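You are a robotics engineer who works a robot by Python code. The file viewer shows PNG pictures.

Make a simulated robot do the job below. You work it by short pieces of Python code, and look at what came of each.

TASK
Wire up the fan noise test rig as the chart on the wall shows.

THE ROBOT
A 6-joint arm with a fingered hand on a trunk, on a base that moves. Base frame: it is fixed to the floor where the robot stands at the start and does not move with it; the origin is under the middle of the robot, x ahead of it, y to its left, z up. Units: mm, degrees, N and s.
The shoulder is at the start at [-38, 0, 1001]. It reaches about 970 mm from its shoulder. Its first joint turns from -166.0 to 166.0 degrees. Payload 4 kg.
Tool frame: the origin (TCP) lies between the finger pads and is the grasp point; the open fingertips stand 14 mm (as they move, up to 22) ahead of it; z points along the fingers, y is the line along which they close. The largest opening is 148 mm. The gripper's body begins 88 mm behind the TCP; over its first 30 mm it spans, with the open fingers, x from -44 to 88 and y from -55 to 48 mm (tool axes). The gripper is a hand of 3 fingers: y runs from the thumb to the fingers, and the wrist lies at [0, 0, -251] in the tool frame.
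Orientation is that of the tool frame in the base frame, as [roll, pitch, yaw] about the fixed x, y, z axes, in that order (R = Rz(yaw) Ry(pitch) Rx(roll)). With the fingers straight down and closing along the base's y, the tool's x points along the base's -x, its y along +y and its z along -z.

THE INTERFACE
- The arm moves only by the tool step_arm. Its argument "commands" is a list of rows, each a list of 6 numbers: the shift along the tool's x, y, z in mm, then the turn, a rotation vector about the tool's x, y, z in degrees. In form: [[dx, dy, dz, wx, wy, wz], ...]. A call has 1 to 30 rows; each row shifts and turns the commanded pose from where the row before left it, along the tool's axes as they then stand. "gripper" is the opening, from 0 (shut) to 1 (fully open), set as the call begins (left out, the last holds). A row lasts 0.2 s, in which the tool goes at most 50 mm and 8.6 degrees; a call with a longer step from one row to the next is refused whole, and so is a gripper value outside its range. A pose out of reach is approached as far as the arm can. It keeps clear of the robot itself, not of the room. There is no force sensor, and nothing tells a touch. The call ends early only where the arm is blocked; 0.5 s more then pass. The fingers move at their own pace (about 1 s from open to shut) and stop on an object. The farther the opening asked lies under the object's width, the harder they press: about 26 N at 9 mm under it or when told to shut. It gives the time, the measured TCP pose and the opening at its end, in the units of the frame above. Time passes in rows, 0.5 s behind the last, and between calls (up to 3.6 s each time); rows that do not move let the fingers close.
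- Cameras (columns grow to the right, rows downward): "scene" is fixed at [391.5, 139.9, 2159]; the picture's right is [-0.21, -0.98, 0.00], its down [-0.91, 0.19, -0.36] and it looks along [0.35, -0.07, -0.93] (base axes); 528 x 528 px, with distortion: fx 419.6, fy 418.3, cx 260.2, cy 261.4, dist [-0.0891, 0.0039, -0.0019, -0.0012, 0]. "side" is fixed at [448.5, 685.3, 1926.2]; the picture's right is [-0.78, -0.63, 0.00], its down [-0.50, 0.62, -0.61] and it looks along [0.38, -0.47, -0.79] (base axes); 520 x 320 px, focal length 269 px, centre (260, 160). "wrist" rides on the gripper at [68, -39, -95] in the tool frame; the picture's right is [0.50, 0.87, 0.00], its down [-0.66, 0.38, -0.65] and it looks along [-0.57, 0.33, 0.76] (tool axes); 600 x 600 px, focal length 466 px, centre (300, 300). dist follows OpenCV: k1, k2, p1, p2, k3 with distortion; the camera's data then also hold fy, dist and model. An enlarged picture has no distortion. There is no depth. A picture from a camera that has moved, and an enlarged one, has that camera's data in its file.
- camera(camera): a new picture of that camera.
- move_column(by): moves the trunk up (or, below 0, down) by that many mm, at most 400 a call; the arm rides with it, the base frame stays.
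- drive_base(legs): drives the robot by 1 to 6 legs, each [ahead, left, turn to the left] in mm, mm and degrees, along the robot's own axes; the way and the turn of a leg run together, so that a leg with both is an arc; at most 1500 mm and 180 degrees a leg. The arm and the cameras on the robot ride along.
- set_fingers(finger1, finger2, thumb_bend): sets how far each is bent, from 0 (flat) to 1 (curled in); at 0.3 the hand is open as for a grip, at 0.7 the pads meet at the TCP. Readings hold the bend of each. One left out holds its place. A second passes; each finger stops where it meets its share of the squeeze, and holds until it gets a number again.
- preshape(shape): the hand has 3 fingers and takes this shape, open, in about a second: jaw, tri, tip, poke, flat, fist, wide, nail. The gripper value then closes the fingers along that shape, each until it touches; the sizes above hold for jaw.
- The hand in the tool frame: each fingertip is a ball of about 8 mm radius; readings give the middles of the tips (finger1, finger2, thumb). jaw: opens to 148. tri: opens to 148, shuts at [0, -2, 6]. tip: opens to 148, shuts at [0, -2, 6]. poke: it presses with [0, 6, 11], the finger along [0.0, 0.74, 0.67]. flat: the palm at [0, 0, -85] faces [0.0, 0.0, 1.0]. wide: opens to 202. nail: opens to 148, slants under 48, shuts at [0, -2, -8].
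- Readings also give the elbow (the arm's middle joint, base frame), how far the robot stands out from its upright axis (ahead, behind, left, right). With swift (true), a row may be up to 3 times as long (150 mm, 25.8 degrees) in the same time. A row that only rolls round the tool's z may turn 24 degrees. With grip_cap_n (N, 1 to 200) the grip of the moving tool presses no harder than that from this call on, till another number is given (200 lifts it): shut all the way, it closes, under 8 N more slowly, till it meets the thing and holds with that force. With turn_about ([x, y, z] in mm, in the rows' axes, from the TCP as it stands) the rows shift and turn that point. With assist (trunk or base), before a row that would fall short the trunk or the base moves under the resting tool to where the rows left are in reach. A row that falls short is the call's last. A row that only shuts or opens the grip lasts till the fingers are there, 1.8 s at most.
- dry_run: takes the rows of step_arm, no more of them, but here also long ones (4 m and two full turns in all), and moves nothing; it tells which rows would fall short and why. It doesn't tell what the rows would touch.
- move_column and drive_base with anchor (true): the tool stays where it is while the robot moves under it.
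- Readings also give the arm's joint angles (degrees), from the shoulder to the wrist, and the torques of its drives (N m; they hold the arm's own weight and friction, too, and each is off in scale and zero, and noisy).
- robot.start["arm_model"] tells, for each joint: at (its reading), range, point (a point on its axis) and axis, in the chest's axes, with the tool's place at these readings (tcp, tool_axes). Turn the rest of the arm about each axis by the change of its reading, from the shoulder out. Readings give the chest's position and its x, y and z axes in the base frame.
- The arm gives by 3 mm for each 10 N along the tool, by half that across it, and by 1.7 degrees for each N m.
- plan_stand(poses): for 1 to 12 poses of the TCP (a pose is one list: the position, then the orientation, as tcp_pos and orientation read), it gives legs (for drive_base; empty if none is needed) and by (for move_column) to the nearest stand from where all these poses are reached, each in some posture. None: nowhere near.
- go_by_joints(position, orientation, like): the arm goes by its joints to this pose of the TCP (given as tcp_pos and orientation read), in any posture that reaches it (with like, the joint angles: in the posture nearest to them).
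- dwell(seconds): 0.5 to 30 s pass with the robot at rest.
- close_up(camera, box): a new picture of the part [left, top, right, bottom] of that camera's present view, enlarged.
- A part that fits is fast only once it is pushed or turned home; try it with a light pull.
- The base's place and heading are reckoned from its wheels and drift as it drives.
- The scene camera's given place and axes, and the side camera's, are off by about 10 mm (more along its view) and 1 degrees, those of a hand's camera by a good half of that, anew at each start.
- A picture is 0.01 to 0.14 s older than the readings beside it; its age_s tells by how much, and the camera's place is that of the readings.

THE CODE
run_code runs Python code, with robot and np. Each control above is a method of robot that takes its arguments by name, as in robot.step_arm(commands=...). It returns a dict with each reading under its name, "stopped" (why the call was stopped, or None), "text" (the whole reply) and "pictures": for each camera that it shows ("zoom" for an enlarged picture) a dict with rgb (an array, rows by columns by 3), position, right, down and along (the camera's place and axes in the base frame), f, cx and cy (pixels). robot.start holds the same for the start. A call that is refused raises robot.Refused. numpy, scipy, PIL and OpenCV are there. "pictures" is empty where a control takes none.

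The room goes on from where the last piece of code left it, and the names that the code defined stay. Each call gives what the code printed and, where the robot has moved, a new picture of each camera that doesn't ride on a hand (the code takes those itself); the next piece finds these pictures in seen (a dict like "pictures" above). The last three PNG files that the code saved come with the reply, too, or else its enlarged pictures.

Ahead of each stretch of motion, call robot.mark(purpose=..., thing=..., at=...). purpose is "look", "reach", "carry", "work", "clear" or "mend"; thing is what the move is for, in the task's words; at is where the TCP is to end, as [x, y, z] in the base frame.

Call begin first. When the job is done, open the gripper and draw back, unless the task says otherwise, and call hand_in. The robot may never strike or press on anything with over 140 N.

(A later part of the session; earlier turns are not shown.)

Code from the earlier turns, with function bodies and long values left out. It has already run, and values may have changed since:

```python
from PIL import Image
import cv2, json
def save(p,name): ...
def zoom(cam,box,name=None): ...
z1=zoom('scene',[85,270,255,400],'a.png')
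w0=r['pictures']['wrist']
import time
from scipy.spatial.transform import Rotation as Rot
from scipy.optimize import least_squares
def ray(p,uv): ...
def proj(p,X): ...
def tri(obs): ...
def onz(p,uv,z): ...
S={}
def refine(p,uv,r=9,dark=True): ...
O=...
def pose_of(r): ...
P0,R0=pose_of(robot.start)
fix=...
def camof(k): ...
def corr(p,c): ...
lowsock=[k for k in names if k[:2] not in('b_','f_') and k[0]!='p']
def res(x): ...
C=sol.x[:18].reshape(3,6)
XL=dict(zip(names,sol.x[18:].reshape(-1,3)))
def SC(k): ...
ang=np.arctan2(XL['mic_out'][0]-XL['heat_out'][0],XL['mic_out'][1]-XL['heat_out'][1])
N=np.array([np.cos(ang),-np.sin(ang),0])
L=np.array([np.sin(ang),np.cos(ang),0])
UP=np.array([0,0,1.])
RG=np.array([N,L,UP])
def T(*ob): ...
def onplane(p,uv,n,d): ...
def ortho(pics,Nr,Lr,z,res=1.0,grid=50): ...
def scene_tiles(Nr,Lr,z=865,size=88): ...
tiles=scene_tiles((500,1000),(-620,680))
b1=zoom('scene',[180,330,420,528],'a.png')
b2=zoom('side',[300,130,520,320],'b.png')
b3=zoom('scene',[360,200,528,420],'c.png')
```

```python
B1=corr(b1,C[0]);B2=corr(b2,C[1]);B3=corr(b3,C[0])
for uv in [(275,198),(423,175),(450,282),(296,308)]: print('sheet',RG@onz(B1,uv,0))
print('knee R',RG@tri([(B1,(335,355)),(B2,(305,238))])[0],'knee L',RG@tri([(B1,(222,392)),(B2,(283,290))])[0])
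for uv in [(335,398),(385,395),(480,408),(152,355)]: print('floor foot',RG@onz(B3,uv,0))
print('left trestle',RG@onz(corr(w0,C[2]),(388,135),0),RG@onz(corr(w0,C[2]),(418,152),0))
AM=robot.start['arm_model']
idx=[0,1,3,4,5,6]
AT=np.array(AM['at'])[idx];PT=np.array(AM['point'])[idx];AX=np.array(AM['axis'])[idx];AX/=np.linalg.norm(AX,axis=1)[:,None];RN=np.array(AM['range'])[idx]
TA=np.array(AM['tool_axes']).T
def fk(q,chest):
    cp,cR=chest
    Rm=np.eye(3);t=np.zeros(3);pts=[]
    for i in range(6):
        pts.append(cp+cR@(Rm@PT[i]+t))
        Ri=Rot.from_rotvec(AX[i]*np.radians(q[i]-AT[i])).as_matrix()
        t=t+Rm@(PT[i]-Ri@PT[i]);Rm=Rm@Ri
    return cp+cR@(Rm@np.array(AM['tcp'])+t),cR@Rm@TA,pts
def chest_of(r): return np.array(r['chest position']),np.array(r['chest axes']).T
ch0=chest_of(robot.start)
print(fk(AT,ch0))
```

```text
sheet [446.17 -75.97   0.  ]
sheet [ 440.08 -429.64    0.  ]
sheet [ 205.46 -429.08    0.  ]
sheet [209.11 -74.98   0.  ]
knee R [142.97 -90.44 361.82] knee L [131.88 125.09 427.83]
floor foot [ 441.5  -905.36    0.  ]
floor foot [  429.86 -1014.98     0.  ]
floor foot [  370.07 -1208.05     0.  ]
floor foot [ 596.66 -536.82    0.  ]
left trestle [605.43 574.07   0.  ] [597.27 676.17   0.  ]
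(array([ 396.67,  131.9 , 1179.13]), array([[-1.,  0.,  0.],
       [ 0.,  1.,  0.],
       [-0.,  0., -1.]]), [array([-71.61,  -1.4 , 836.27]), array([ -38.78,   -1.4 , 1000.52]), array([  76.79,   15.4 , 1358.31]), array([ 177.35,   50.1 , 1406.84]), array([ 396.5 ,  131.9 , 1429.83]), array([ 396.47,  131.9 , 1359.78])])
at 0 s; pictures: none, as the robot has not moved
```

```python
LOG=[]
def st(r,show=True):
    global cur
    cur=r;LOG.append({k:v for k,v in r.items() if k!='pictures'})
    if show: print('t',r['time'],'stop',r['stopped'],'tcp',r['tcp_pos'],r['orientation'],'w',r['width'],'bend',r['bend'],'\n  tips',r['fingertips'],'\n  q',r['joint angles'])
    return r
robot.mark(purpose='reach',thing='red cable plug',at=[610,-150,875])
r=st(robot.set_fingers(finger1=0.85,finger2=0.6,thumb_bend=0.6))
print(r['text'])
zoom('side',[360,150,447,220],'a.png')
save(robot.camera(camera='wrist')['pictures']['wrist'],'b.png')
```

```text
t 1.3 stop None tcp [397.7, 133.2, 1179.8] [180.0, 0.0, 180.0] w 30.2 bend [0.64, 0.56, 0.6] 
  tips [[15.3, 10.0, 7.1], [-27.1, 15.2, 8.6], [-0.2, -32.7, 9.0]] 
  q [-21.3, 1.3, 0.0, 72.5, -4.1, 95.6, -69.5]
time: 1.3
tcp_pos: [397.7, 133.2, 1179.8]
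orientation: [180.0, 0.0, 180.0]
width: 30.2
shape: fingers
bend: [0.64, 0.56, 0.6]
fingertips: [[15.3, 10.0, 7.1], [-27.1, 15.2, 8.6], [-0.2, -32.7, 9.0]]
joint angles: [-21.3, 1.3, 0.0, 72.5, -4.1, 95.6, -69.5]
joint torques: [0.75, -13.54, 0.37, -7.15, -0.03, -0.03, 0.1]
elbow: [78.4, 16.3, 1359.7]
trunk travel left (down, up): [-150.0, 167.0]
robot x, y, heading: [-1.3, -4.8, 0.1]
stands out: [460.0, 316.0, 348.0, 260.0]
chest position: [-68.2, -1.4, 1006.4]
chest axes: [[0.9806, 0.0, -0.196], [0.0, 1.0, 0.0], [0.196, 0.0, 0.9806]]
at 1 s; pictures: scene, side, a.png, b.png
```

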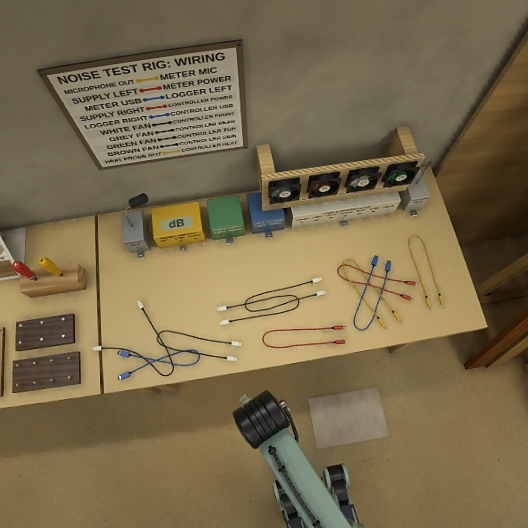

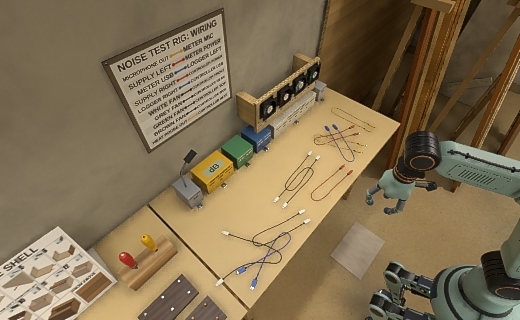

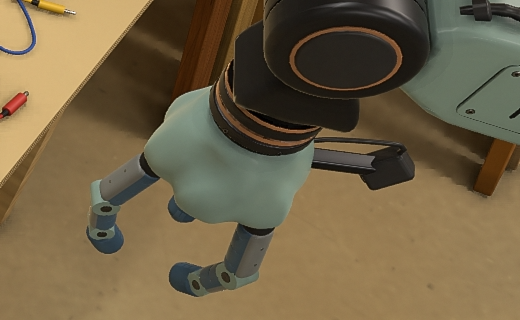

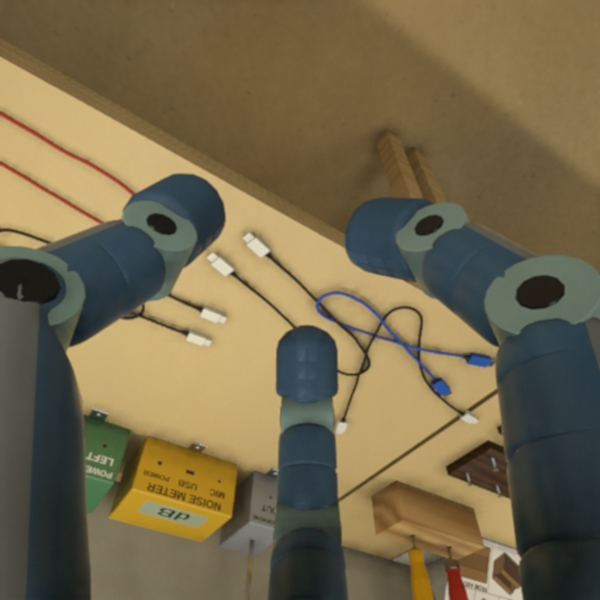

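```python
r=robot.camera(camera='wrist'); print(r['text']); save(r['pictures']['wrist'],'b.png')
```

```text
taken
at 1 s; pictures: b.png
```

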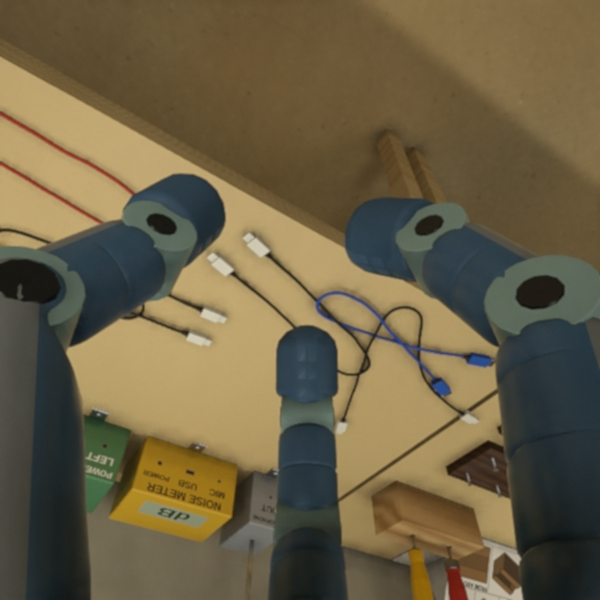

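```python
r=st(robot.dwell(seconds=0.5))
save(robot.camera(camera='wrist')['pictures']['wrist'],'b.png')
```

```text
t 1.8 stop None tcp [397.7, 133.2, 1179.8] [180.0, 0.0, 180.0] w 12.1 bend [0.79, 0.6, 0.6] 
  tips [[-6.0, -3.0, -5.9], [-22.7, 12.5, 6.1], [-0.4, -27.2, 5.9]] 
  q [-21.3, 1.3, 0.0, 72.5, -4.1, 95.6, -69.5]
at 2 s; pictures: scene, side, b.png
```

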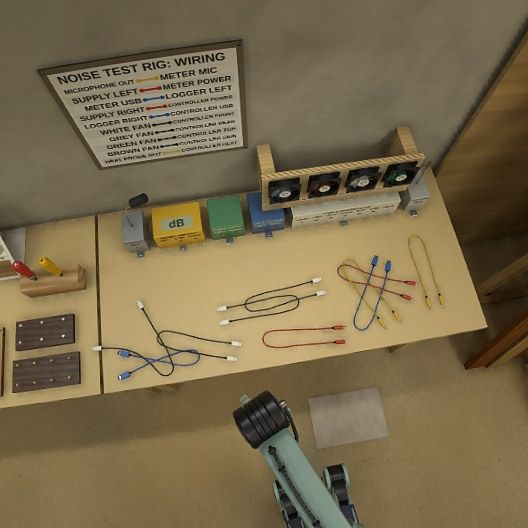

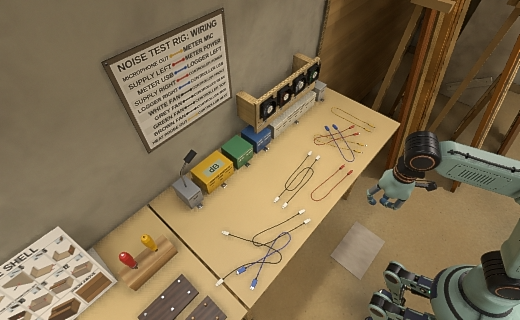

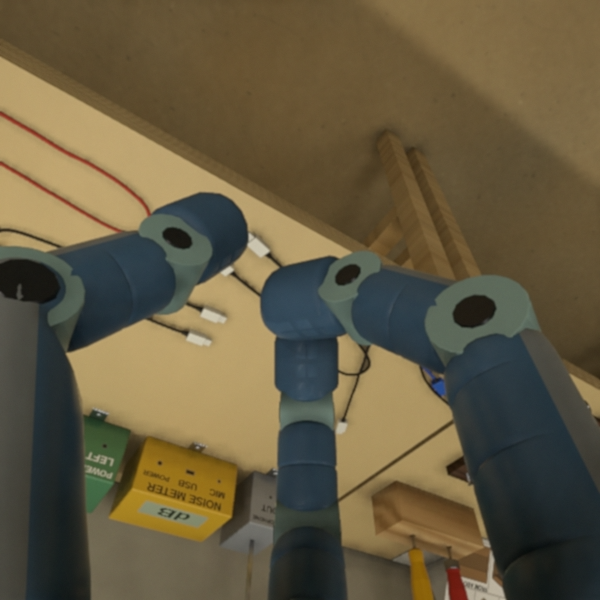

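```python
w=robot.camera(camera='wrist')['pictures']['wrist']
def totool(p,r):
    P,R=pose_of(r);q=dict(p);q['position']=R.T@(p['position']-P)
    for a in('right','down','along'): q[a]=R.T@p[a]
    return q
wt=totool(corr(w,C[2]),cur);print(wt['position'],wt['right'],wt['down'],wt['along'])
def dirv(a): return np.array([np.cos(np.radians(a)),np.sin(np.radians(a)),0])
for nm,a,n,uvs in [('thumb',-90,dirv(0),[(25,280),(177,238)]),('f1 .79',30,dirv(-60),[(474,311),(347,274)]),('f1 .64',30,dirv(-60),[(541,292),(429,225)])]:
    for uv in uvs:
        X=onplane(wt,uv,n,7.5);print(nm,'r',X@dirv(a),'z',X[2])
print(proj(wt,np.array(cur['fingertips'])))
zoom('side',[360,150,447,220],'a.png');zoom('wrist',[130,160,400,430],'b.png')
```

```text
[ 66.79 -38.27 -94.88] [0.49 0.87 0.01] [-0.66  0.38 -0.65] [-0.57  0.31  0.76]
thumb r 53.95642033859746 z -38.33784489370623
thumb r 35.12244712296982 z -12.097747116894396
f1 .79 r 36.90684394877278 z -36.67680348376355
f1 .79 r 15.21009988568235 z -11.89217522163581
f1 .64 r 47.19393042438633 z -38.07056492156684
f1 .64 r 35.24477317450712 z -7.956450617592736
[[283.4  315.62]
 [303.8  342.78]
 [210.92 235.36]]
at 2 s; pictures: a.png, b.png
```

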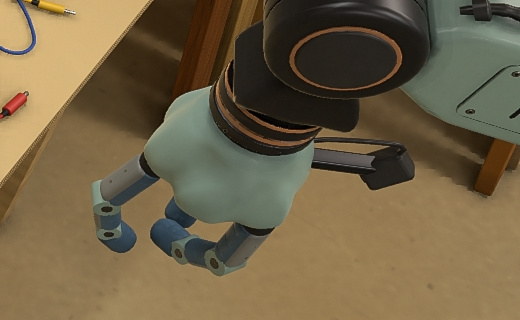

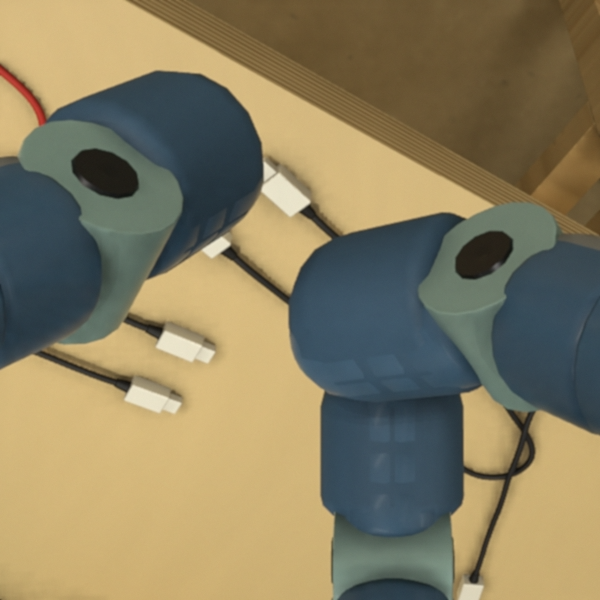

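```python
def W(n,l,z): return n*N+l*L+z*UP
tdir=dirv(30);rdir=dirv(120)
def gripR(yaw,th,roll=0):
    # yaw in rig frame (deg), th tilt from vertical
    f=np.cos(np.radians(yaw))*N+np.sin(np.radians(yaw))*L;s=np.cross(UP,f);t=np.radians(th)
    z=-np.cos(t)*UP+np.sin(t)*f;tt=np.cos(t)*f+np.sin(t)*UP
    Rm=np.c_[tt,-s,z]@np.c_[tdir,rdir,[0,0,1]].T
    return Rot.from_rotvec(f*np.radians(roll)).as_matrix()@Rm
PIN=-7.8*tdir+np.array([0,0,6.])
def ik(P,R,chest,q0):
    def f(q):
        p,r,_=fk(q,chest);return np.r_[p-P,Rot.from_matrix(r@R.T).as_rotvec()*300]
    s=least_squares(f,np.clip(q0,RN[:,0]+.1,RN[:,1]-.1),bounds=(RN[:,0],RN[:,1]),xtol=1e-6,ftol=1e-6)
    return s.x,np.linalg.norm(s.fun)
def chest_at(n,l,dz):
    Rz=Rot.from_euler('z',-np.degrees(ang),degrees=True).as_matrix()
    return W(n,l,0)+Rz@(ch0[0]+[0,0,dz]),Rz@ch0[1]
tests=[('mic',955,472,903,0),('metusb',955,329,903,0),('supl',955,197,903,0),('logl',955,64,903,0),('logr',955,14,903,0),('cpow',955,-74,903,0),('rear',955,-221,903,0),('heat',955,-472,903,0),('grey',995,-9,995,0),('green',995,-363,995,0),
('R1',617,-115,869,-95),('R2',720,-380,869,-110),('Y2',655,-425,869,180),('Y1',615,-258,869,200),('B2',810,-288,869,-27),('B1',577,540,869,105),('K1',785,482,869,22),('K2',620,205,869,-105),('K3',737,220,869,91),('back',600,0,869,180),('fwd',600,0,869,0)]
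def evalstand(n,l,dz,th):
    ch=chest_at(n,l,dz)
    for nm,a,b,c,yaw in tests:
        q=np.array([0,10,90,0,30,60.]);
        for s in np.linspace(0,1,5):
            R=gripR(yaw*s,th*s if abs(yaw)>60 else th);P=W(a,b,c)-R@PIN
            q,e=ik(P,R,ch,q)
        print(f'{nm:7s}',np.round(q),round(e,1))
evalstand(300,0,-60,47)
```

```text
mic     [-45.  54.  33. -48.  55. 120.] 0.0
metusb  [-35.  33.  73. -56.  36. 131.] 0.0
supl    [-23.  22.  89. -58.  23. 129.] 0.0
logl    [ -8.  17.  97. -40.  10. 104.] 0.0
logr    [ -2.  17.  98. -12.   8.  73.] 0.0
cpow    [ 9. 17. 97. 43. 11. 13.] 0.0
rear    [ 25.  24.  87.  59.  25. -10.] 0.0
heat    [45. 53. 35. 48. 54. -1.] 0.0
grey    [ 1. 17. 80.  2. 24. 58.] 0.0
green   [36. 41. 42. 40. 52. 12.] 0.0
R1      [ -1.  -1. 120. -41.  65. 172.] 81.6
R2      [ 23.  27.  87. -48.  64. 172.] 5.7
Y2      [  38.   55.   36.  -24.  115. -163.] 13.3
Y1      [  21.   26.   88.  -26.   92. -155.] 0.0
B2      [ 30.  11. 115. 125.   7. -63.] 0.0
B1      [-48.  23.  99.  57.  38. -42.] 0.0
K1      [-52.  28.  92. -76.  28. 148.] 0.0
K2      [-36.  40.  58. -32. 115. 172.] 203.4
K3      [ -5.  15. 106.  57.  59. -62.] 0.0
back    [  -0.   20.   97.    0.   98. -120.] 0.0
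fwd     [ -1. -25. 147.  -4.   8.  64.] 67.7
at 2 s; pictures: none, as the robot has not moved
```

```python
def ik_all(P,R,chest,lim=0):
    out=[]
    wr=P-R[:,2]*251; d=chest[1].T@(wr-chest[0]); a=-np.degrees(np.arctan2(d[1],d[0]-30))
    for s4,s5 in((-60,50),(60,50),(120,-50),(-120,-50)):
        for s6 in(-120,0,120):
            q,e=ik(P,R,chest,np.array([a,25,85,s4,s5,s6]))
            if e<1 and not any(np.abs(q-o).max()<5 for o in out): out.append(q)
    return out
def evalstand(n,l,dz,th,sel=None):
    ch=chest_at(n,l,dz)
    for nm,a,b,c,yaw in tests:
        if sel and nm not in sel: continue
        R=gripR(yaw,th);P=W(a,b,c)-R@PIN
        print(f'{nm:7s}',[np.round(q).astype(int).tolist() for q in ik_all(P,R,ch)])
tests+=[('metpow',955,280,903,0),('cusb',955,-123,903,0),('front',955,-172,903,0),('white',995,-245,995,0),('brown',995,-128,995,0)]
evalstand(260,-110,-80,46,['metpow','supl','logr','cpow','cusb','front','rear','heat','green','R1','R2','Y2','Y1','B2','K3','back'])
```

```text
supl    [[-31, 36, 62, -45, 38, 116], [-31, 36, 62, 135, -38, -64]]
logr    [[-14, 23, 82, -34, 21, 100], [-14, 23, 82, 146, -21, -80]]
cpow    [[-4, 21, 86, -13, 16, 74]]
rear    [[12, 23, 83, -149, -20, -156], [12, 23, 83, 31, 20, 24]]
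heat    [[35, 42, 51, 44, 44, 4]]
green   [[25, 37, 44, -151, -48, -154], [25, 37, 44, 29, 48, 26]]
R1      [[-25, 10, 112, -44, 80, -159], [-25, 10, 112, 136, -80, 21]]
R2      [[11, 25, 85, 135, -74, -2]]
Y2      []
Y1      [[9, 25, 85, -19, 100, -146], [9, 25, 85, 161, -100, 34]]
B2      [[14, 8, 113, -75, 8, 146], [14, 8, 113, 105, -8, -34]]
K3      [[-17, 22, 92, 53, 55, -46], [-17, 22, 92, -127, -55, 134]]
back    [[-12, 25, 85, 7, 104, -108]]
metpow  [[-37, 47, 42, -43, 49, 114], [-37, 47, 42, 137, -49, -66]]
cusb    [[1, 21, 86, 4, 16, 55]]
front   [[7, 22, 85, -160, -17, -142], [7, 22, 85, 20, 17, 38]]
at 2 s; pictures: none, as the robot has not moved
```

```python
robot.mark(purpose='reach',thing='red cable plug',at=W(617,-115,875).round().tolist())
r=st(robot.set_fingers(finger1=1.0))
tgt=W(260,-110,0);x,y,h=r['robot x, y, heading']
d=Rot.from_euler('z',-h,degrees=True).apply(tgt-[x,y,0])
r=st(robot.drive_base(legs=[[float(d[0]),float(d[1]),float(-np.degrees(ang)-h)]]))
print(r['text'])
CAL=[]
def shot(box=None,name=None):
    p=(robot.close_up(camera='wrist',box=[int(round(b)) for b in box])['pictures']['zoom'] if box is not None else robot.camera(camera='wrist')['pictures']['wrist'])
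    p=dict(p);p['P'],p['R']=pose_of(cur);p['t']=cur['time'];p['tips']=np.array(cur['fingertips'])
    if name: save(p,name)
    return p
v1=shot(name='a.png')
```

```text
t 3.1 stop None tcp [397.7, 133.2, 1179.8] [180.0, 0.0, 180.0] w 30.8 bend [0.96, 0.6, 0.39] 
  tips [[-19.0, -11.5, -36.5], [-22.7, 12.5, 6.1], [1.0, -21.7, 2.1]] 
  q [-21.3, 1.3, 0.0, 72.5, -4.1, 95.6, -69.5]
t 5.4 stop None tcp [657.9, -20.1, 1177.7] [-180.0, 0.0, 176.5] w 32.7 bend [1.0, 0.6, 0.61] 
  tips [[-17.9, -11.3, -44.6], [-22.7, 12.5, 6.1], [-0.1, -18.4, -1.3]] 
  q [-21.3, 1.3, 0.0, 72.6, -4.1, 95.6, -69.5]
time: 5.4
tcp_pos: [657.9, -20.1, 1177.7]
orientation: [-180.0, 0.0, 176.5]
width: 32.7
shape: fingers
bend: [1.0, 0.6, 0.61]
fingertips: [[-17.9, -11.3, -44.6], [-22.7, 12.5, 6.1], [-0.1, -18.4, -1.3]]
joint angles: [-21.3, 1.3, 0.0, 72.6, -4.1, 95.6, -69.5]
joint torques: [1.15, -13.45, 0.23, -7.45, 0.11, 0.06, 0.06]
elbow: [331.2, -120.7, 1359.1]
trunk travel left (down, up): [-150.0, 167.0]
robot x, y, heading: [255.3, -128.0, -3.1]
stands out: [460.0, 315.0, 348.0, 260.0]
chest position: [186.1, -125.4, 1007.4]
chest axes: [[0.9788, -0.0577, -0.1964], [0.0588, 0.9983, 0.0001], [0.196, -0.0117, 0.9805]]
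at 5 s; pictures: scene, side, a.png
```

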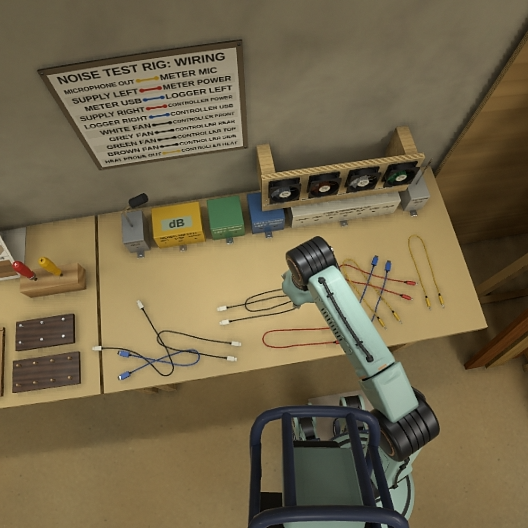

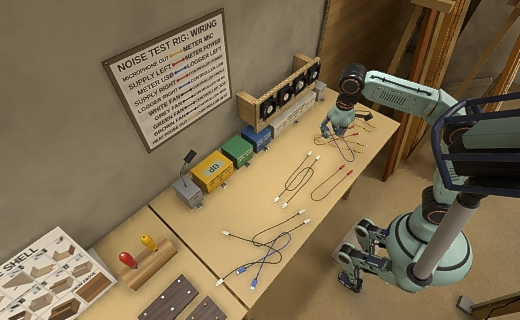

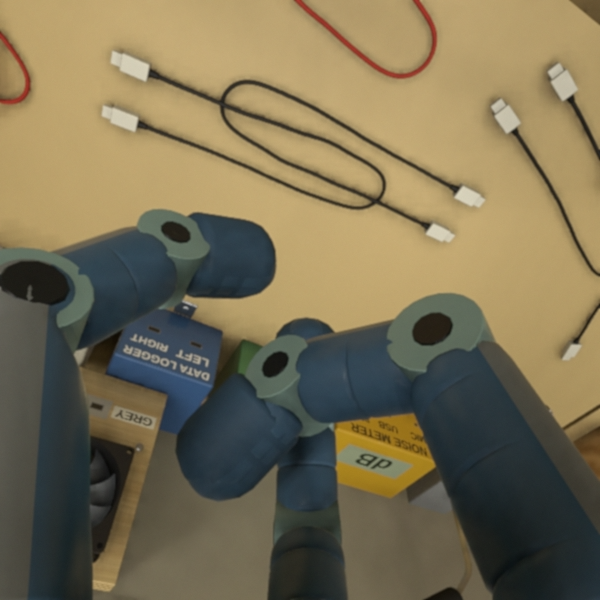

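```python
v1a=shot([400,160,500,260],'a.png')
v1b=shot([85,35,185,135],'b.png')
v1c=shot([110,270,230,390],'c.png')
v1d=shot([480,45,590,155])
```

```text
at 5 s; pictures: a.png, b.png, c.png
```

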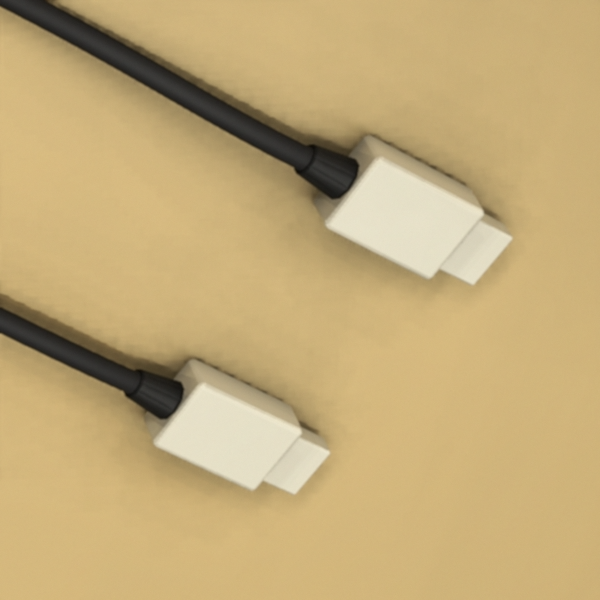

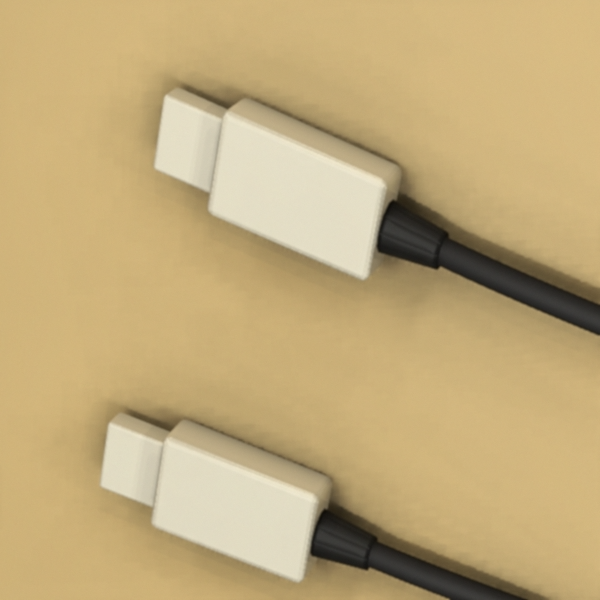

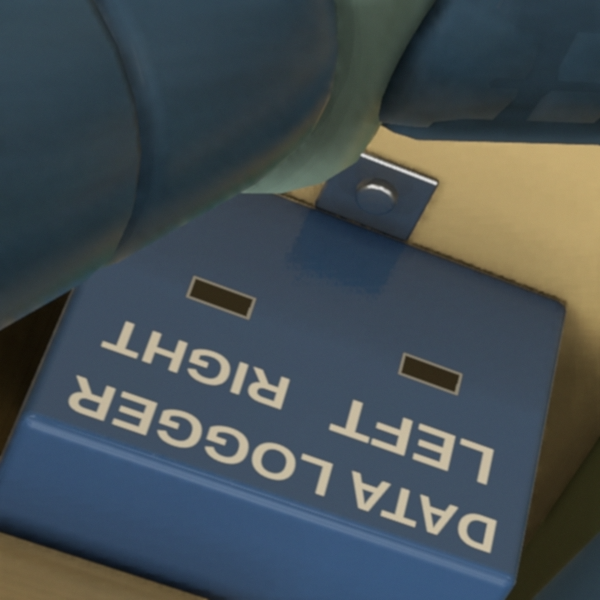

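```python
zoom('side',[305,95,385,145],'a.png'); save(v1d,'b.png'); v1e=shot([60,370,160,470],'c.png')
```

```text
at 5 s; pictures: a.png, b.png, c.png
```

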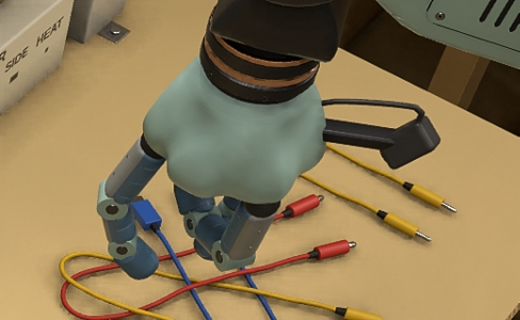

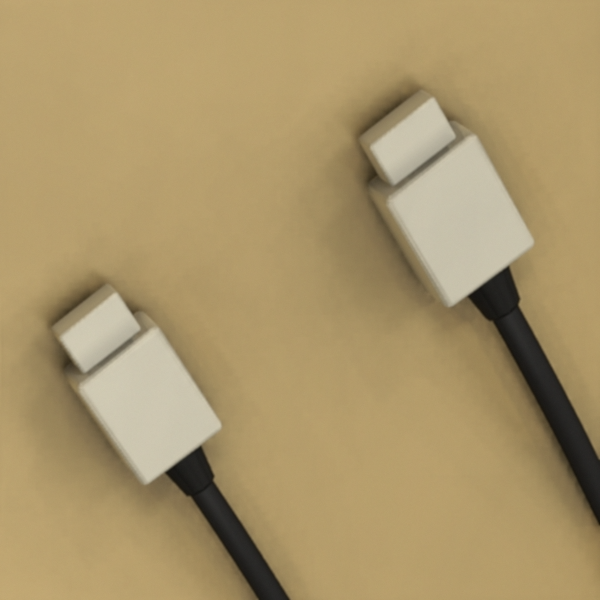

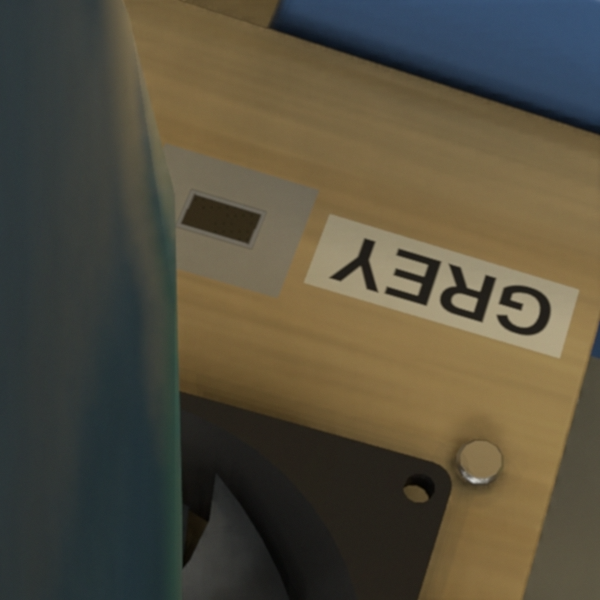

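```python
r=st(robot.set_fingers(finger2=0.6,thumb_bend=0.6))
r=st(robot.move_column(by=-80));print(r['chest position'],r['chest axes'],r['stands out'],r['robot x, y, heading'])
v2=shot(name='a.png')
```

```text
t 6.2 stop None tcp [658.0, -20.2, 1177.8] [-180.0, 0.0, 176.5] w 32.7 bend [1.0, 0.6, 0.61] 
  tips [[-17.9, -11.3, -44.6], [-22.7, 12.5, 6.1], [-0.1, -18.4, -1.3]] 
  q [-21.3, 1.3, 0.0, 72.5, -4.1, 95.6, -69.5]
t 7.8 stop None tcp [657.8, -20.6, 1100.3] [-180.0, 0.1, 176.5] w 32.7 bend [1.0, 0.6, 0.61] 
  tips [[-17.9, -11.3, -44.6], [-22.7, 12.5, 6.1], [-0.1, -18.4, -1.3]] 
  q [-23.1, -2.1, 0.0, 73.9, -5.2, 95.9, -68.0]
[199.0, -126.3, 922.9] [[0.9719, -0.0573, -0.2283], [0.0589, 0.9983, 0.0], [0.2279, -0.0135, 0.9736]] [460.0, 316.0, 348.0, 260.0] [255.6, -128.2, -3.1]
at 8 s; pictures: scene, side, a.png
```

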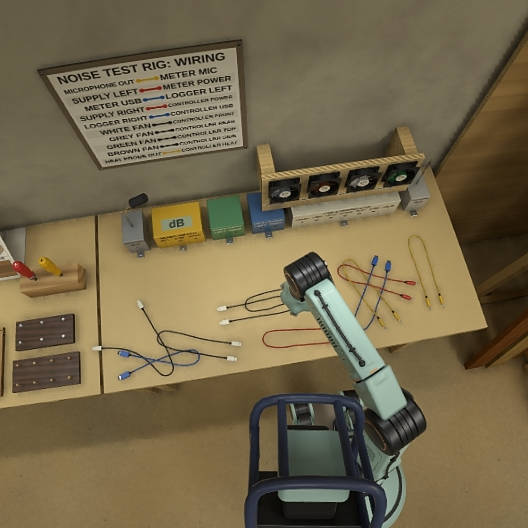

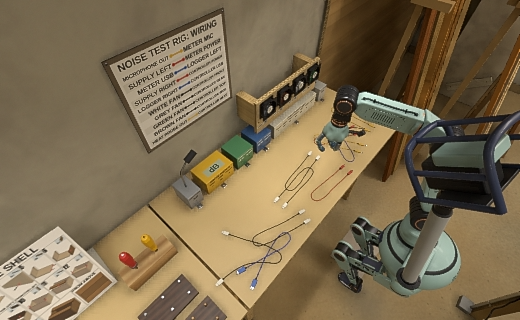

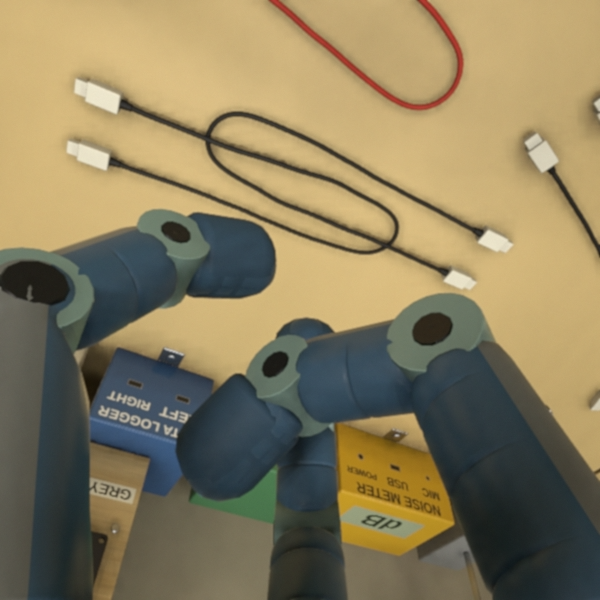

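```python
v2a=shot([420,210,520,310]);v2b=shot([45,70,150,175]);v2c=shot([105,335,205,435]);v2d=shot([340,415,450,525]);v2e=shot([495,105,595,205])
r=st(robot.set_fingers(thumb_bend=0.55))
v=shot(name='a.png')
```

```text
t 8.8 stop None tcp [658.0, -20.3, 1099.9] [-180.0, 0.0, 176.5] w 35.7 bend [1.0, 0.6, 0.57] 
  tips [[-17.9, -11.3, -44.6], [-22.7, 12.5, 6.1], [0.4, -27.1, -1.1]] 
  q [-23.1, -2.2, 0.0, 74.1, -5.2, 95.9, -68.0]
at 9 s; pictures: scene, side, a.png
```

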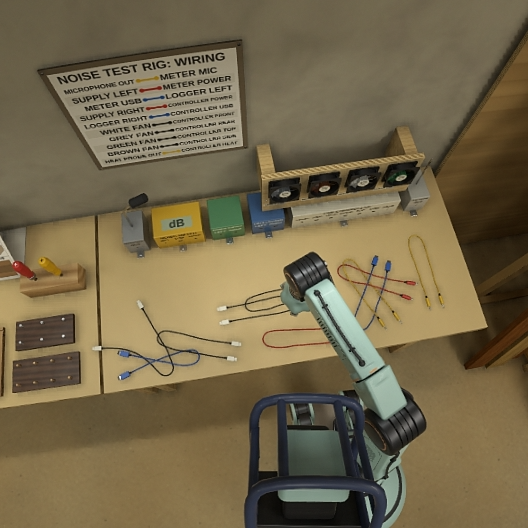

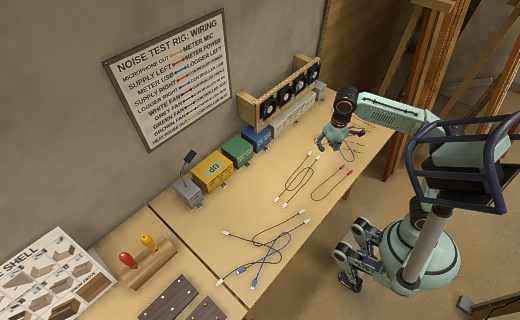

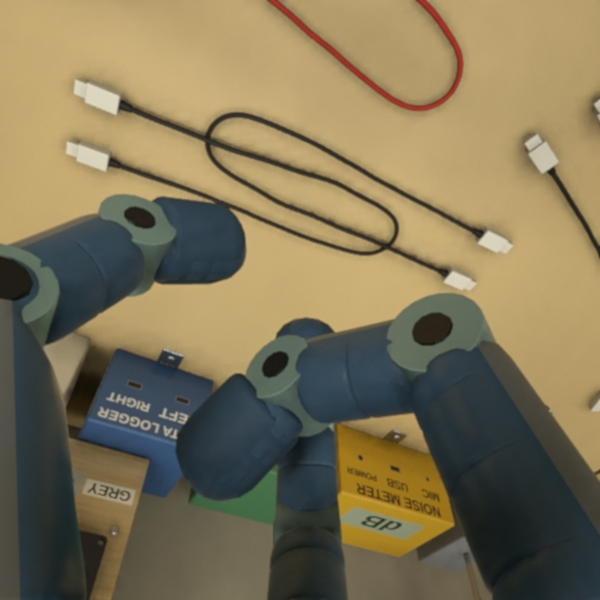

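```python
r=st(robot.set_fingers(finger1=0.6))
r=st(robot.set_fingers(thumb_bend=1.0))
```

```text
t 10.0 stop None tcp [658.0, -20.3, 1099.9] [-180.0, 0.0, 176.5] w 17.2 bend [0.73, 0.6, 0.56] 
  tips [[8.1, 4.3, -6.0], [-22.7, 12.5, 6.1], [0.4, -27.1, -1.1]] 
  q [-23.1, -2.2, 0.0, 74.1, -5.2, 95.9, -68.0]
t 11.3 stop None tcp [658.0, -20.3, 1099.8] [-180.0, 0.0, 176.5] w 32.7 bend [0.6, 0.6, 1.0] 
  tips [[23.3, 13.1, 7.1], [-22.7, 12.5, 6.1], [-0.2, 26.6, -33.7]] 
  q [-23.1, -2.2, 0.0, 74.1, -5.2, 95.9, -68.0]
at 11 s; pictures: scene, side
```

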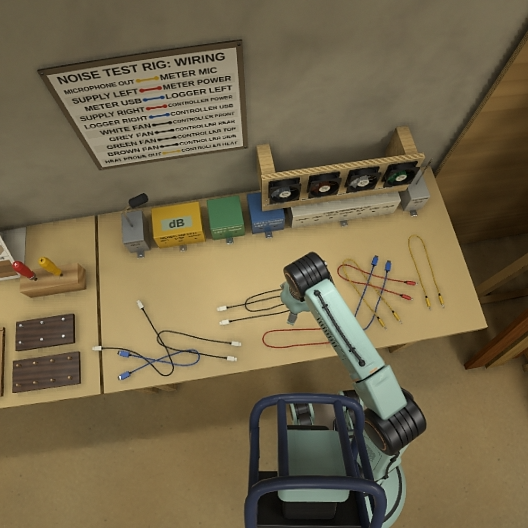

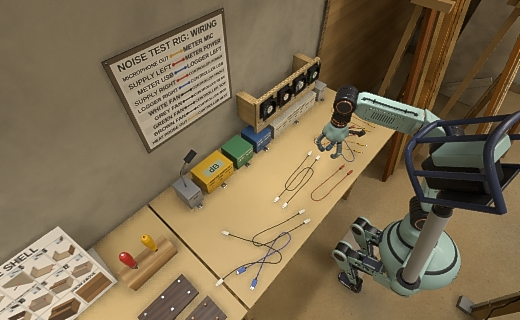

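```python
v3=shot(name='a.png')
mont=np.hstack([np.vstack([v2a['rgb'],v2b['rgb']]),np.vstack([v2c['rgb'],v2d['rgb']])]);Image.fromarray(mont).save('b.png')
save(v2e,'c.png')
```

```text
at 11 s; pictures: a.png, b.png, c.png
```

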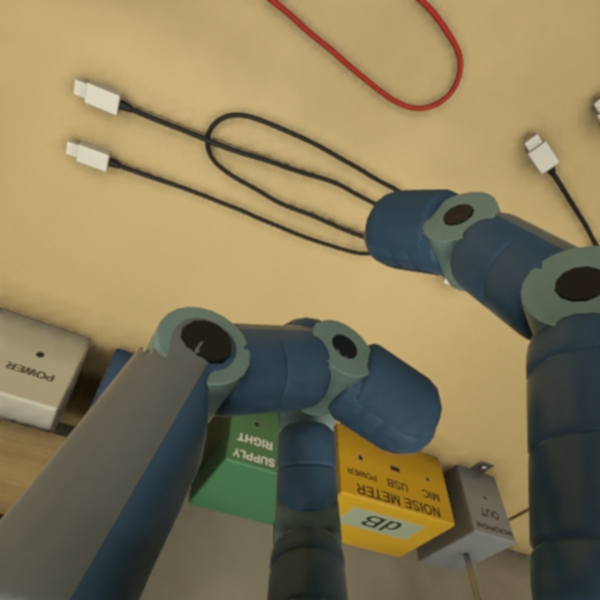

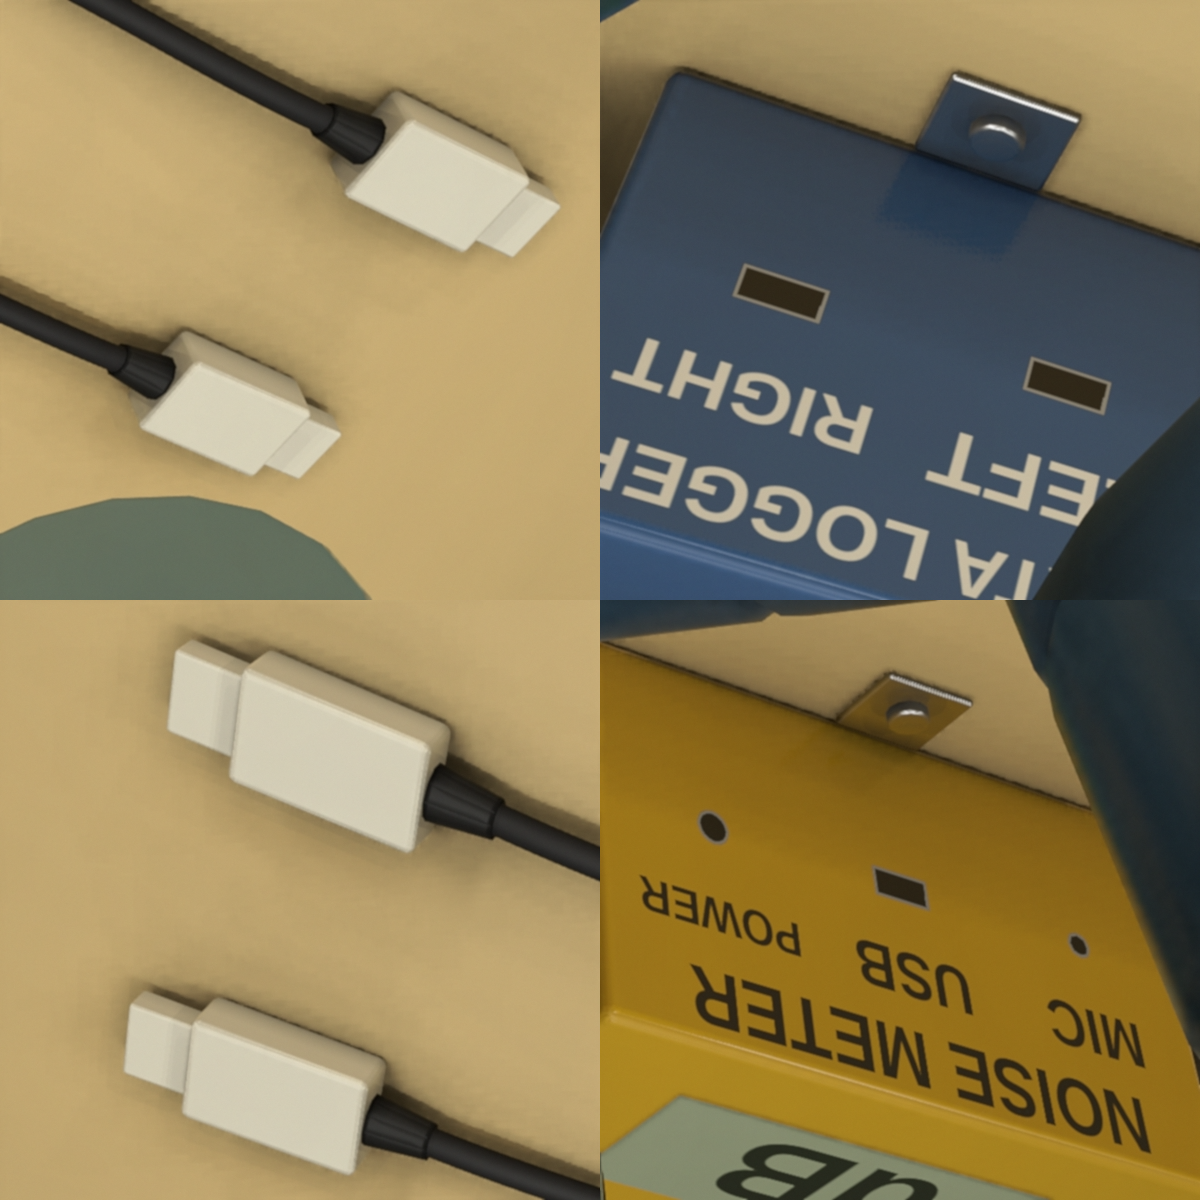

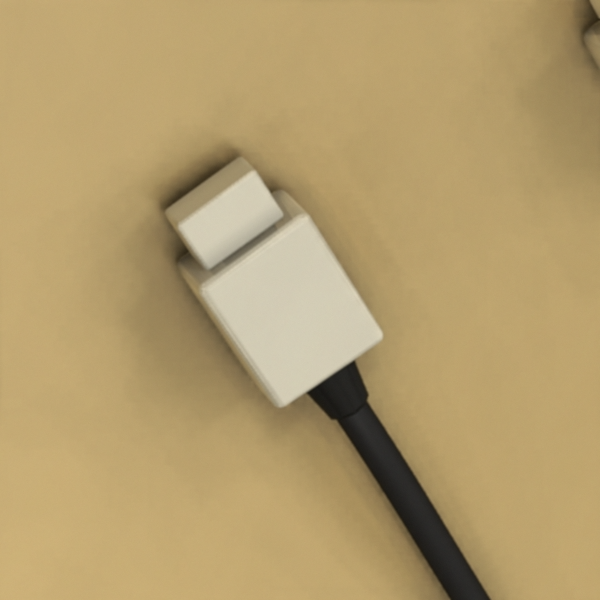

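```python
def camR(p):
    M=np.c_[p['right'],p['down'],p['along']];U,_,Vt=np.linalg.svd(M);return U@Vt
for p in (v1,v2,v3):
    print(p['R'].T@(p['position']-p['P']),Rot.from_matrix(p['R'].T@camR(p)).as_rotvec(degrees=True),p['f'],p['cx'])
print(R0.T@(w0['position']-P0),Rot.from_matrix(R0.T@camR(w0)).as_rotvec(degrees=True), v2a['f'],v2a['cx'],v2a['cy'])
v3a=shot([425,440,525,540]);v3b=shot([215,385,315,485]);v3c=shot([0,310,100,410])
Image.fromarray(np.hstack([v3a['rgb'],v3b['rgb'],v3c['rgb']])).save('a.png')
```

```text
[ 66.77 -38.65 -95.4 ] [-37.01 -21.29  57.21] 466.5 300.0
[ 66.19 -37.12 -94.12] [-36.9  -21.31  57.23] 466.5 300.0
[ 67.39 -38.29 -94.8 ] [-36.93 -21.38  57.19] 466.5 300.0
[ 66.5 -37.2 -95.1] [-36.99 -21.42  57.39] 2799.2 -720.0 540.0
at 11 s; pictures: a.png
```

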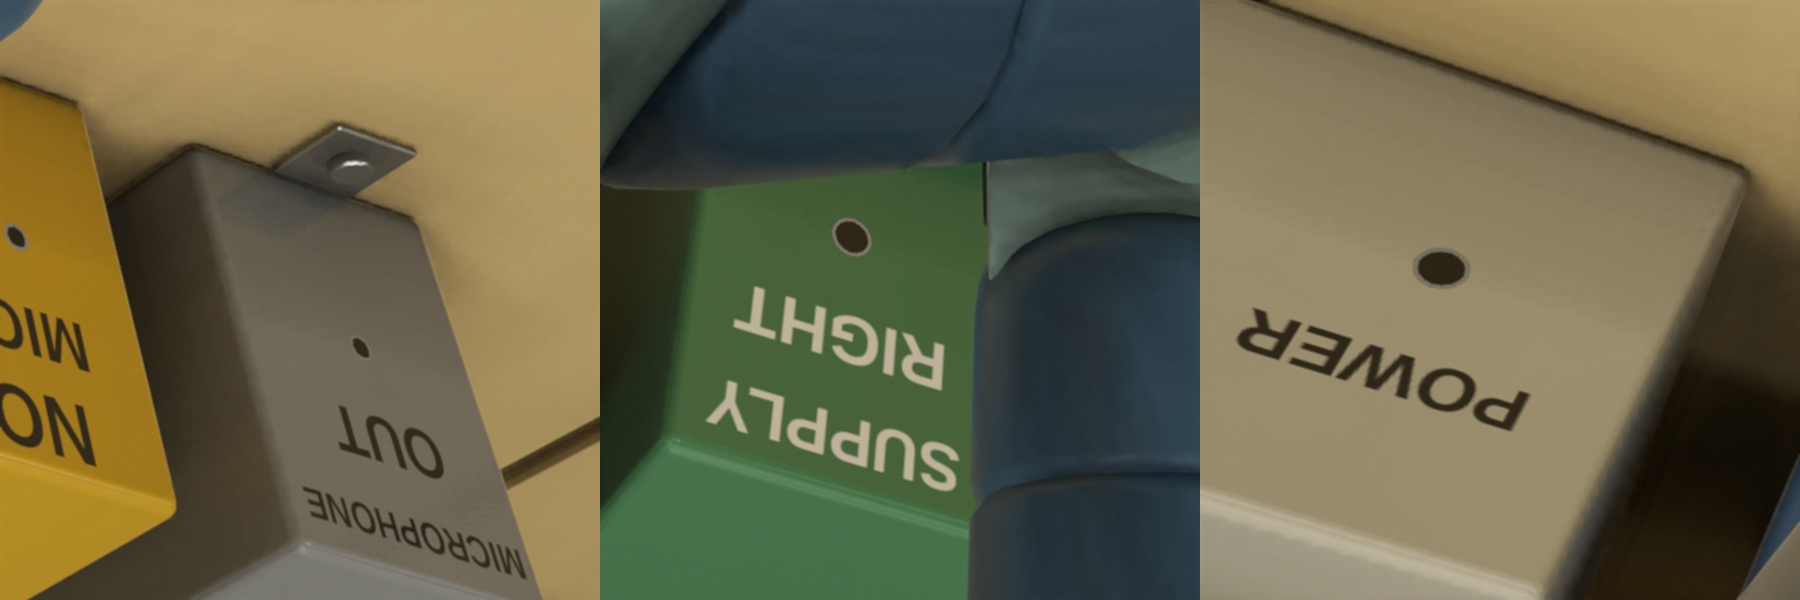

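```python
for k in ('w0','w1','w2','w3','w4'):
    S[k]=dict(S[k]);S[k]['P'],S[k]['R']=P0,R0;S[k]['t']=0.0;S[k]['stand']=0
for p in (v1,v1a,v1b,v1c,v1d,v1e,v2,v2a,v2b,v2c,v2d,v2e,v3,v3a,v3b,v3c): p['stand']=1
STAND=1
_shot=shot
def shot(box=None,name=None):
    p=_shot(box,name);p['stand']=STAND;return p
OBS=[]
for k,ob in O.items():
    for a,uv in ob: OBS.append((S[a],k,np.array(uv,float)+0.0,3 if k.startswith('f_') else 1.0))
def addobs(p,d,s=1.5):
    for k,uv in d.items(): OBS.append((p,k,np.array(uv,float),s))
addobs(v1a,{'pA':(228,435),'pB':(405,217)});addobs(v1b,{'pH':(297,196),'pI':(234,507)})
addobs(v1c,{'log_r':(221.5,298),'log_l':(431,374),'b_log':(377,196)});addobs(v1d,{'pC':(149,404),'pD':(460,219)});addobs(v1e,{'f_grey':(222,219)})
addobs(v2a,{'pA':(224,418),'pB':(437,185)});addobs(v2b,{'pH':(330,159),'pI':(275,497)})
addobs(v2c,{'log_r':(181.5,293.5),'log_l':(467.5,386),'b_log':(398,137)});addobs(v2d,{'met_pow':(113,227.5),'met_usb':(301,288),'met_mic':(478.5,345),'b_met':(308,119)})
addobs(v2e,{'pC':(293,310)})
addobs(v3a,{'mic_out':(361,348),'b_mic':(349,168),'met_mic':(16,237)});addobs(v3b,{'sup_r':(252,237)});addobs(v3c,{'c_pow':(241,269)})
XL['pH']=W(736,-88,870);XL['pI']=W(780,-83,870)
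HE0=(np.array([66.8,-37.8,-94.9]),Rot.from_rotvec([-36.96,-21.35,57.25],degrees=True).as_matrix())
HE=np.zeros(6);STO={0:np.zeros(3),1:np.zeros(3)};STC={0:np.zeros(3),1:np.array([255.,-128,0])};STP={1:np.zeros(3)}
def standT(k,o=None):
    o=STO[k] if o is None else o
    Rz=Rot.from_euler('z',o[2],degrees=True).as_matrix()
    return Rz,STC[k]-Rz@STC[k]+[o[0],o[1],0]
def wcam(p,he=None,o=None,dv=None,frame='world'):
    he=HE if he is None else he
    pos=HE0[0]+he[:3];Rc=Rot.from_rotvec(he[3:],degrees=True).as_matrix()@HE0[1]
    if frame!='tool':
        P,R=p['P'],p['R']
        if dv is not None: P=P+dv[:3];R=Rot.from_rotvec(dv[3:],degrees=True).as_matrix()@R
        pos=P+R@pos;Rc=R@Rc
        if frame=='world':
            Rz,t=standT(p['stand'],o);pos=Rz@pos+t;Rc=Rz@Rc
    q=dict(p);q.update(position=pos,right=Rc[:,0],down=Rc[:,1],along=Rc[:,2]);return q
def kind(p): return 2 if 'P' in p else (0 if p['position'][2]>2100 else 1)
TIPOBS=[]
def BA(verbose=True):
    global C,HE
    nm=sorted({o[1] for o in OBS});ix={k:i for i,k in enumerate(nm)}
    sts=[k for k in STO if k>0];ts=sorted({o[0]['t'] for o in OBS if kind(o[0])==2})
    pics={id(o[0]):o[0] for o in OBS}
    x0=np.r_[C[0],C[1],HE,np.concatenate([STO[k] for k in sts]),np.zeros(6*len(ts)),np.concatenate([XL[k] for k in nm])]
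    a=18+3*len(sts);b=a+6*len(ts)
    groups=[[k for k in lowsock if k in ix],[k for k in nm if k.startswith('b_')],[k for k in nm if k in('pA','pB','pC','pD','pG','pH','pI')],[k for k in nm if k.startswith('f_')]]
    def res(x):
        c=x[:12].reshape(2,6);he=x[12:18];so=dict(zip(sts,x[18:a].reshape(-1,3)));so[0]=np.zeros(3);dv=dict(zip(ts,x[a:b].reshape(-1,6)));X=x[b:].reshape(-1,3)
        cams={i:(wcam(p,he,so[p['stand']],dv[p['t']]) if kind(p)==2 else corr(p,c[kind(p)])) for i,p in pics.items()}
        r=[np.concatenate([(proj(cams[id(p)],X[ix[k]])-uv)/s for p,k,uv,s in OBS])]
        r+=[c[0]/[10,10,15,1,1,1],c[1]/[10,10,15,1,1,1],he/[4,4,4,.6,.6,.6],(x[18:a].reshape(-1,3)/[15,15,1.5]).ravel(),(x[a:b].reshape(-1,6)/[.2,.2,.2,.04,.04,.04]).ravel()]
        for k,(Xk,ob) in fix.items():
            for aa,uv in ob:
                if aa!='w0': r.append((proj(corr(S[aa],c[camof(aa)]),Xk)-uv)/5)
        for p,Xt,uv,s in TIPOBS: r.append((proj(wcam(p,he,frame='tool'),Xt)-uv)/s)
        for g in groups:
            z=X[[ix[k] for k in g],2];r.append((z-z.mean())/0.2)
        for g in (groups[0],groups[3]):
            Y=X[[ix[k] for k in g]];Y0=X[[ix[k] for k in groups[0]]];sl=np.polyfit(Y0[:,1],Y0[:,0],1)[0];e=Y[:,0]-sl*Y[:,1];r.append((e-e.mean())/0.2)
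        return np.concatenate(r)
    s=least_squares(res,x0,loss='soft_l1',max_nfev=25)
    x=s.x;C=np.vstack([x[:12].reshape(2,6),np.zeros(6)]);HE=x[12:18]
    for k,v in zip(sts,x[18:a].reshape(-1,3)): STO[k]=v
    for k,v in zip(nm,x[b:].reshape(-1,3)): XL[k]=v
    global ang,N,L,RG
    ang=np.arctan2(XL['mic_out'][0]-XL['heat_out'][0],XL['mic_out'][1]-XL['heat_out'][1])
    N=np.array([np.cos(ang),-np.sin(ang),0]); L=np.array([np.sin(ang),np.cos(ang),0]);RG=np.array([N,L,UP])
    cov=np.linalg.pinv(s.jac.T@s.jac)
    if verbose:
        print('rms',np.sqrt(np.mean(s.fun**2)),'ang',np.degrees(ang));print('C',C[:2]);print('HE',HE,'+-',np.sqrt(np.diag(cov))[12:18]);print('stands',STO)
        e=s.fun[:2*len(OBS)].reshape(-1,2)
        print('big',[(o[1],o[0].get('t'),ee.round(1).tolist()) for o,ee in zip(OBS,e) if np.abs(ee).max()>2.5])
        print('dv max',np.abs(x[a:b].reshape(-1,6)).max(0))
    return nm
t0=time.time();nm=BA();print(time.time()-t0)
for k in nm: print(k,RG@XL[k])
```

```text
rms 0.6126046139186249 ang 3.4015567288727055
C [[  7.06 -14.24  -7.2    0.6   -0.02  -0.87]
 [ -4.51  -3.25 -10.01   0.13   0.2   -0.38]]
HE [ 1.18 -0.49 -1.15  0.46  0.54  0.95] +- [2.28 1.74 3.54 0.09 0.18 0.52]
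stands {0: array([0., 0., 0.]), 1: array([-4.26, -0.38,  0.21])}
big [('pC', 0.0, [-0.1, 3.1])]
dv max [0.9  0.1  0.18 0.04 0.15 0.02]
17.700106382369995
b_con [ 966.45 -221.41  863.31]
b_heat [ 966.25 -472.4   863.3 ]
b_log [966.27  38.98 863.33]
b_met [966.25 330.15 863.34]
b_mic [966.03 472.94 863.38]
b_sup [966.24 171.62 863.29]
c_front [ 977.21 -172.54  900.29]
c_heat [ 977.18 -368.54  900.27]
c_pow [977.29 -74.26 900.43]
c_rear [ 977.21 -221.75  900.28]
c_side [ 977.23 -319.85  900.29]
c_top [ 977.18 -270.75  900.27]
c_usb [ 977.22 -123.2   900.28]
f_brown [1011.1  -128.25  991.3 ]
f_green [1011.11 -363.47  991.31]
f_grey [1011.12  -10.1   991.3 ]
f_white [1011.09 -244.85  991.3 ]
heat_out [ 977.2  -471.89  900.27]
log_l [977.24  63.45 900.28]
log_r [977.25  14.21 900.32]
met_mic [977.22 378.7  900.21]
met_pow [977.22 280.16 900.22]
met_usb [977.17 329.38 900.23]
mic_out [977.2  472.36 900.24]
pA [737.3  224.39 870.14]
pB [692.01 221.98 870.27]
pC [620.3  202.01 870.12]
pD [577.61 222.31 870.09]
pE [641.78 542.18 871.58]
pF [576.85 544.71 871.41]
pG [671.7  623.84 870.24]
pH [736.11 -87.24 870.18]
pI [780.88 -83.14 870.2 ]
sup_l [977.26 196.35 900.29]
sup_r [977.28 146.92 900.31]
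at 11 s; pictures: none, as the robot has not moved
```

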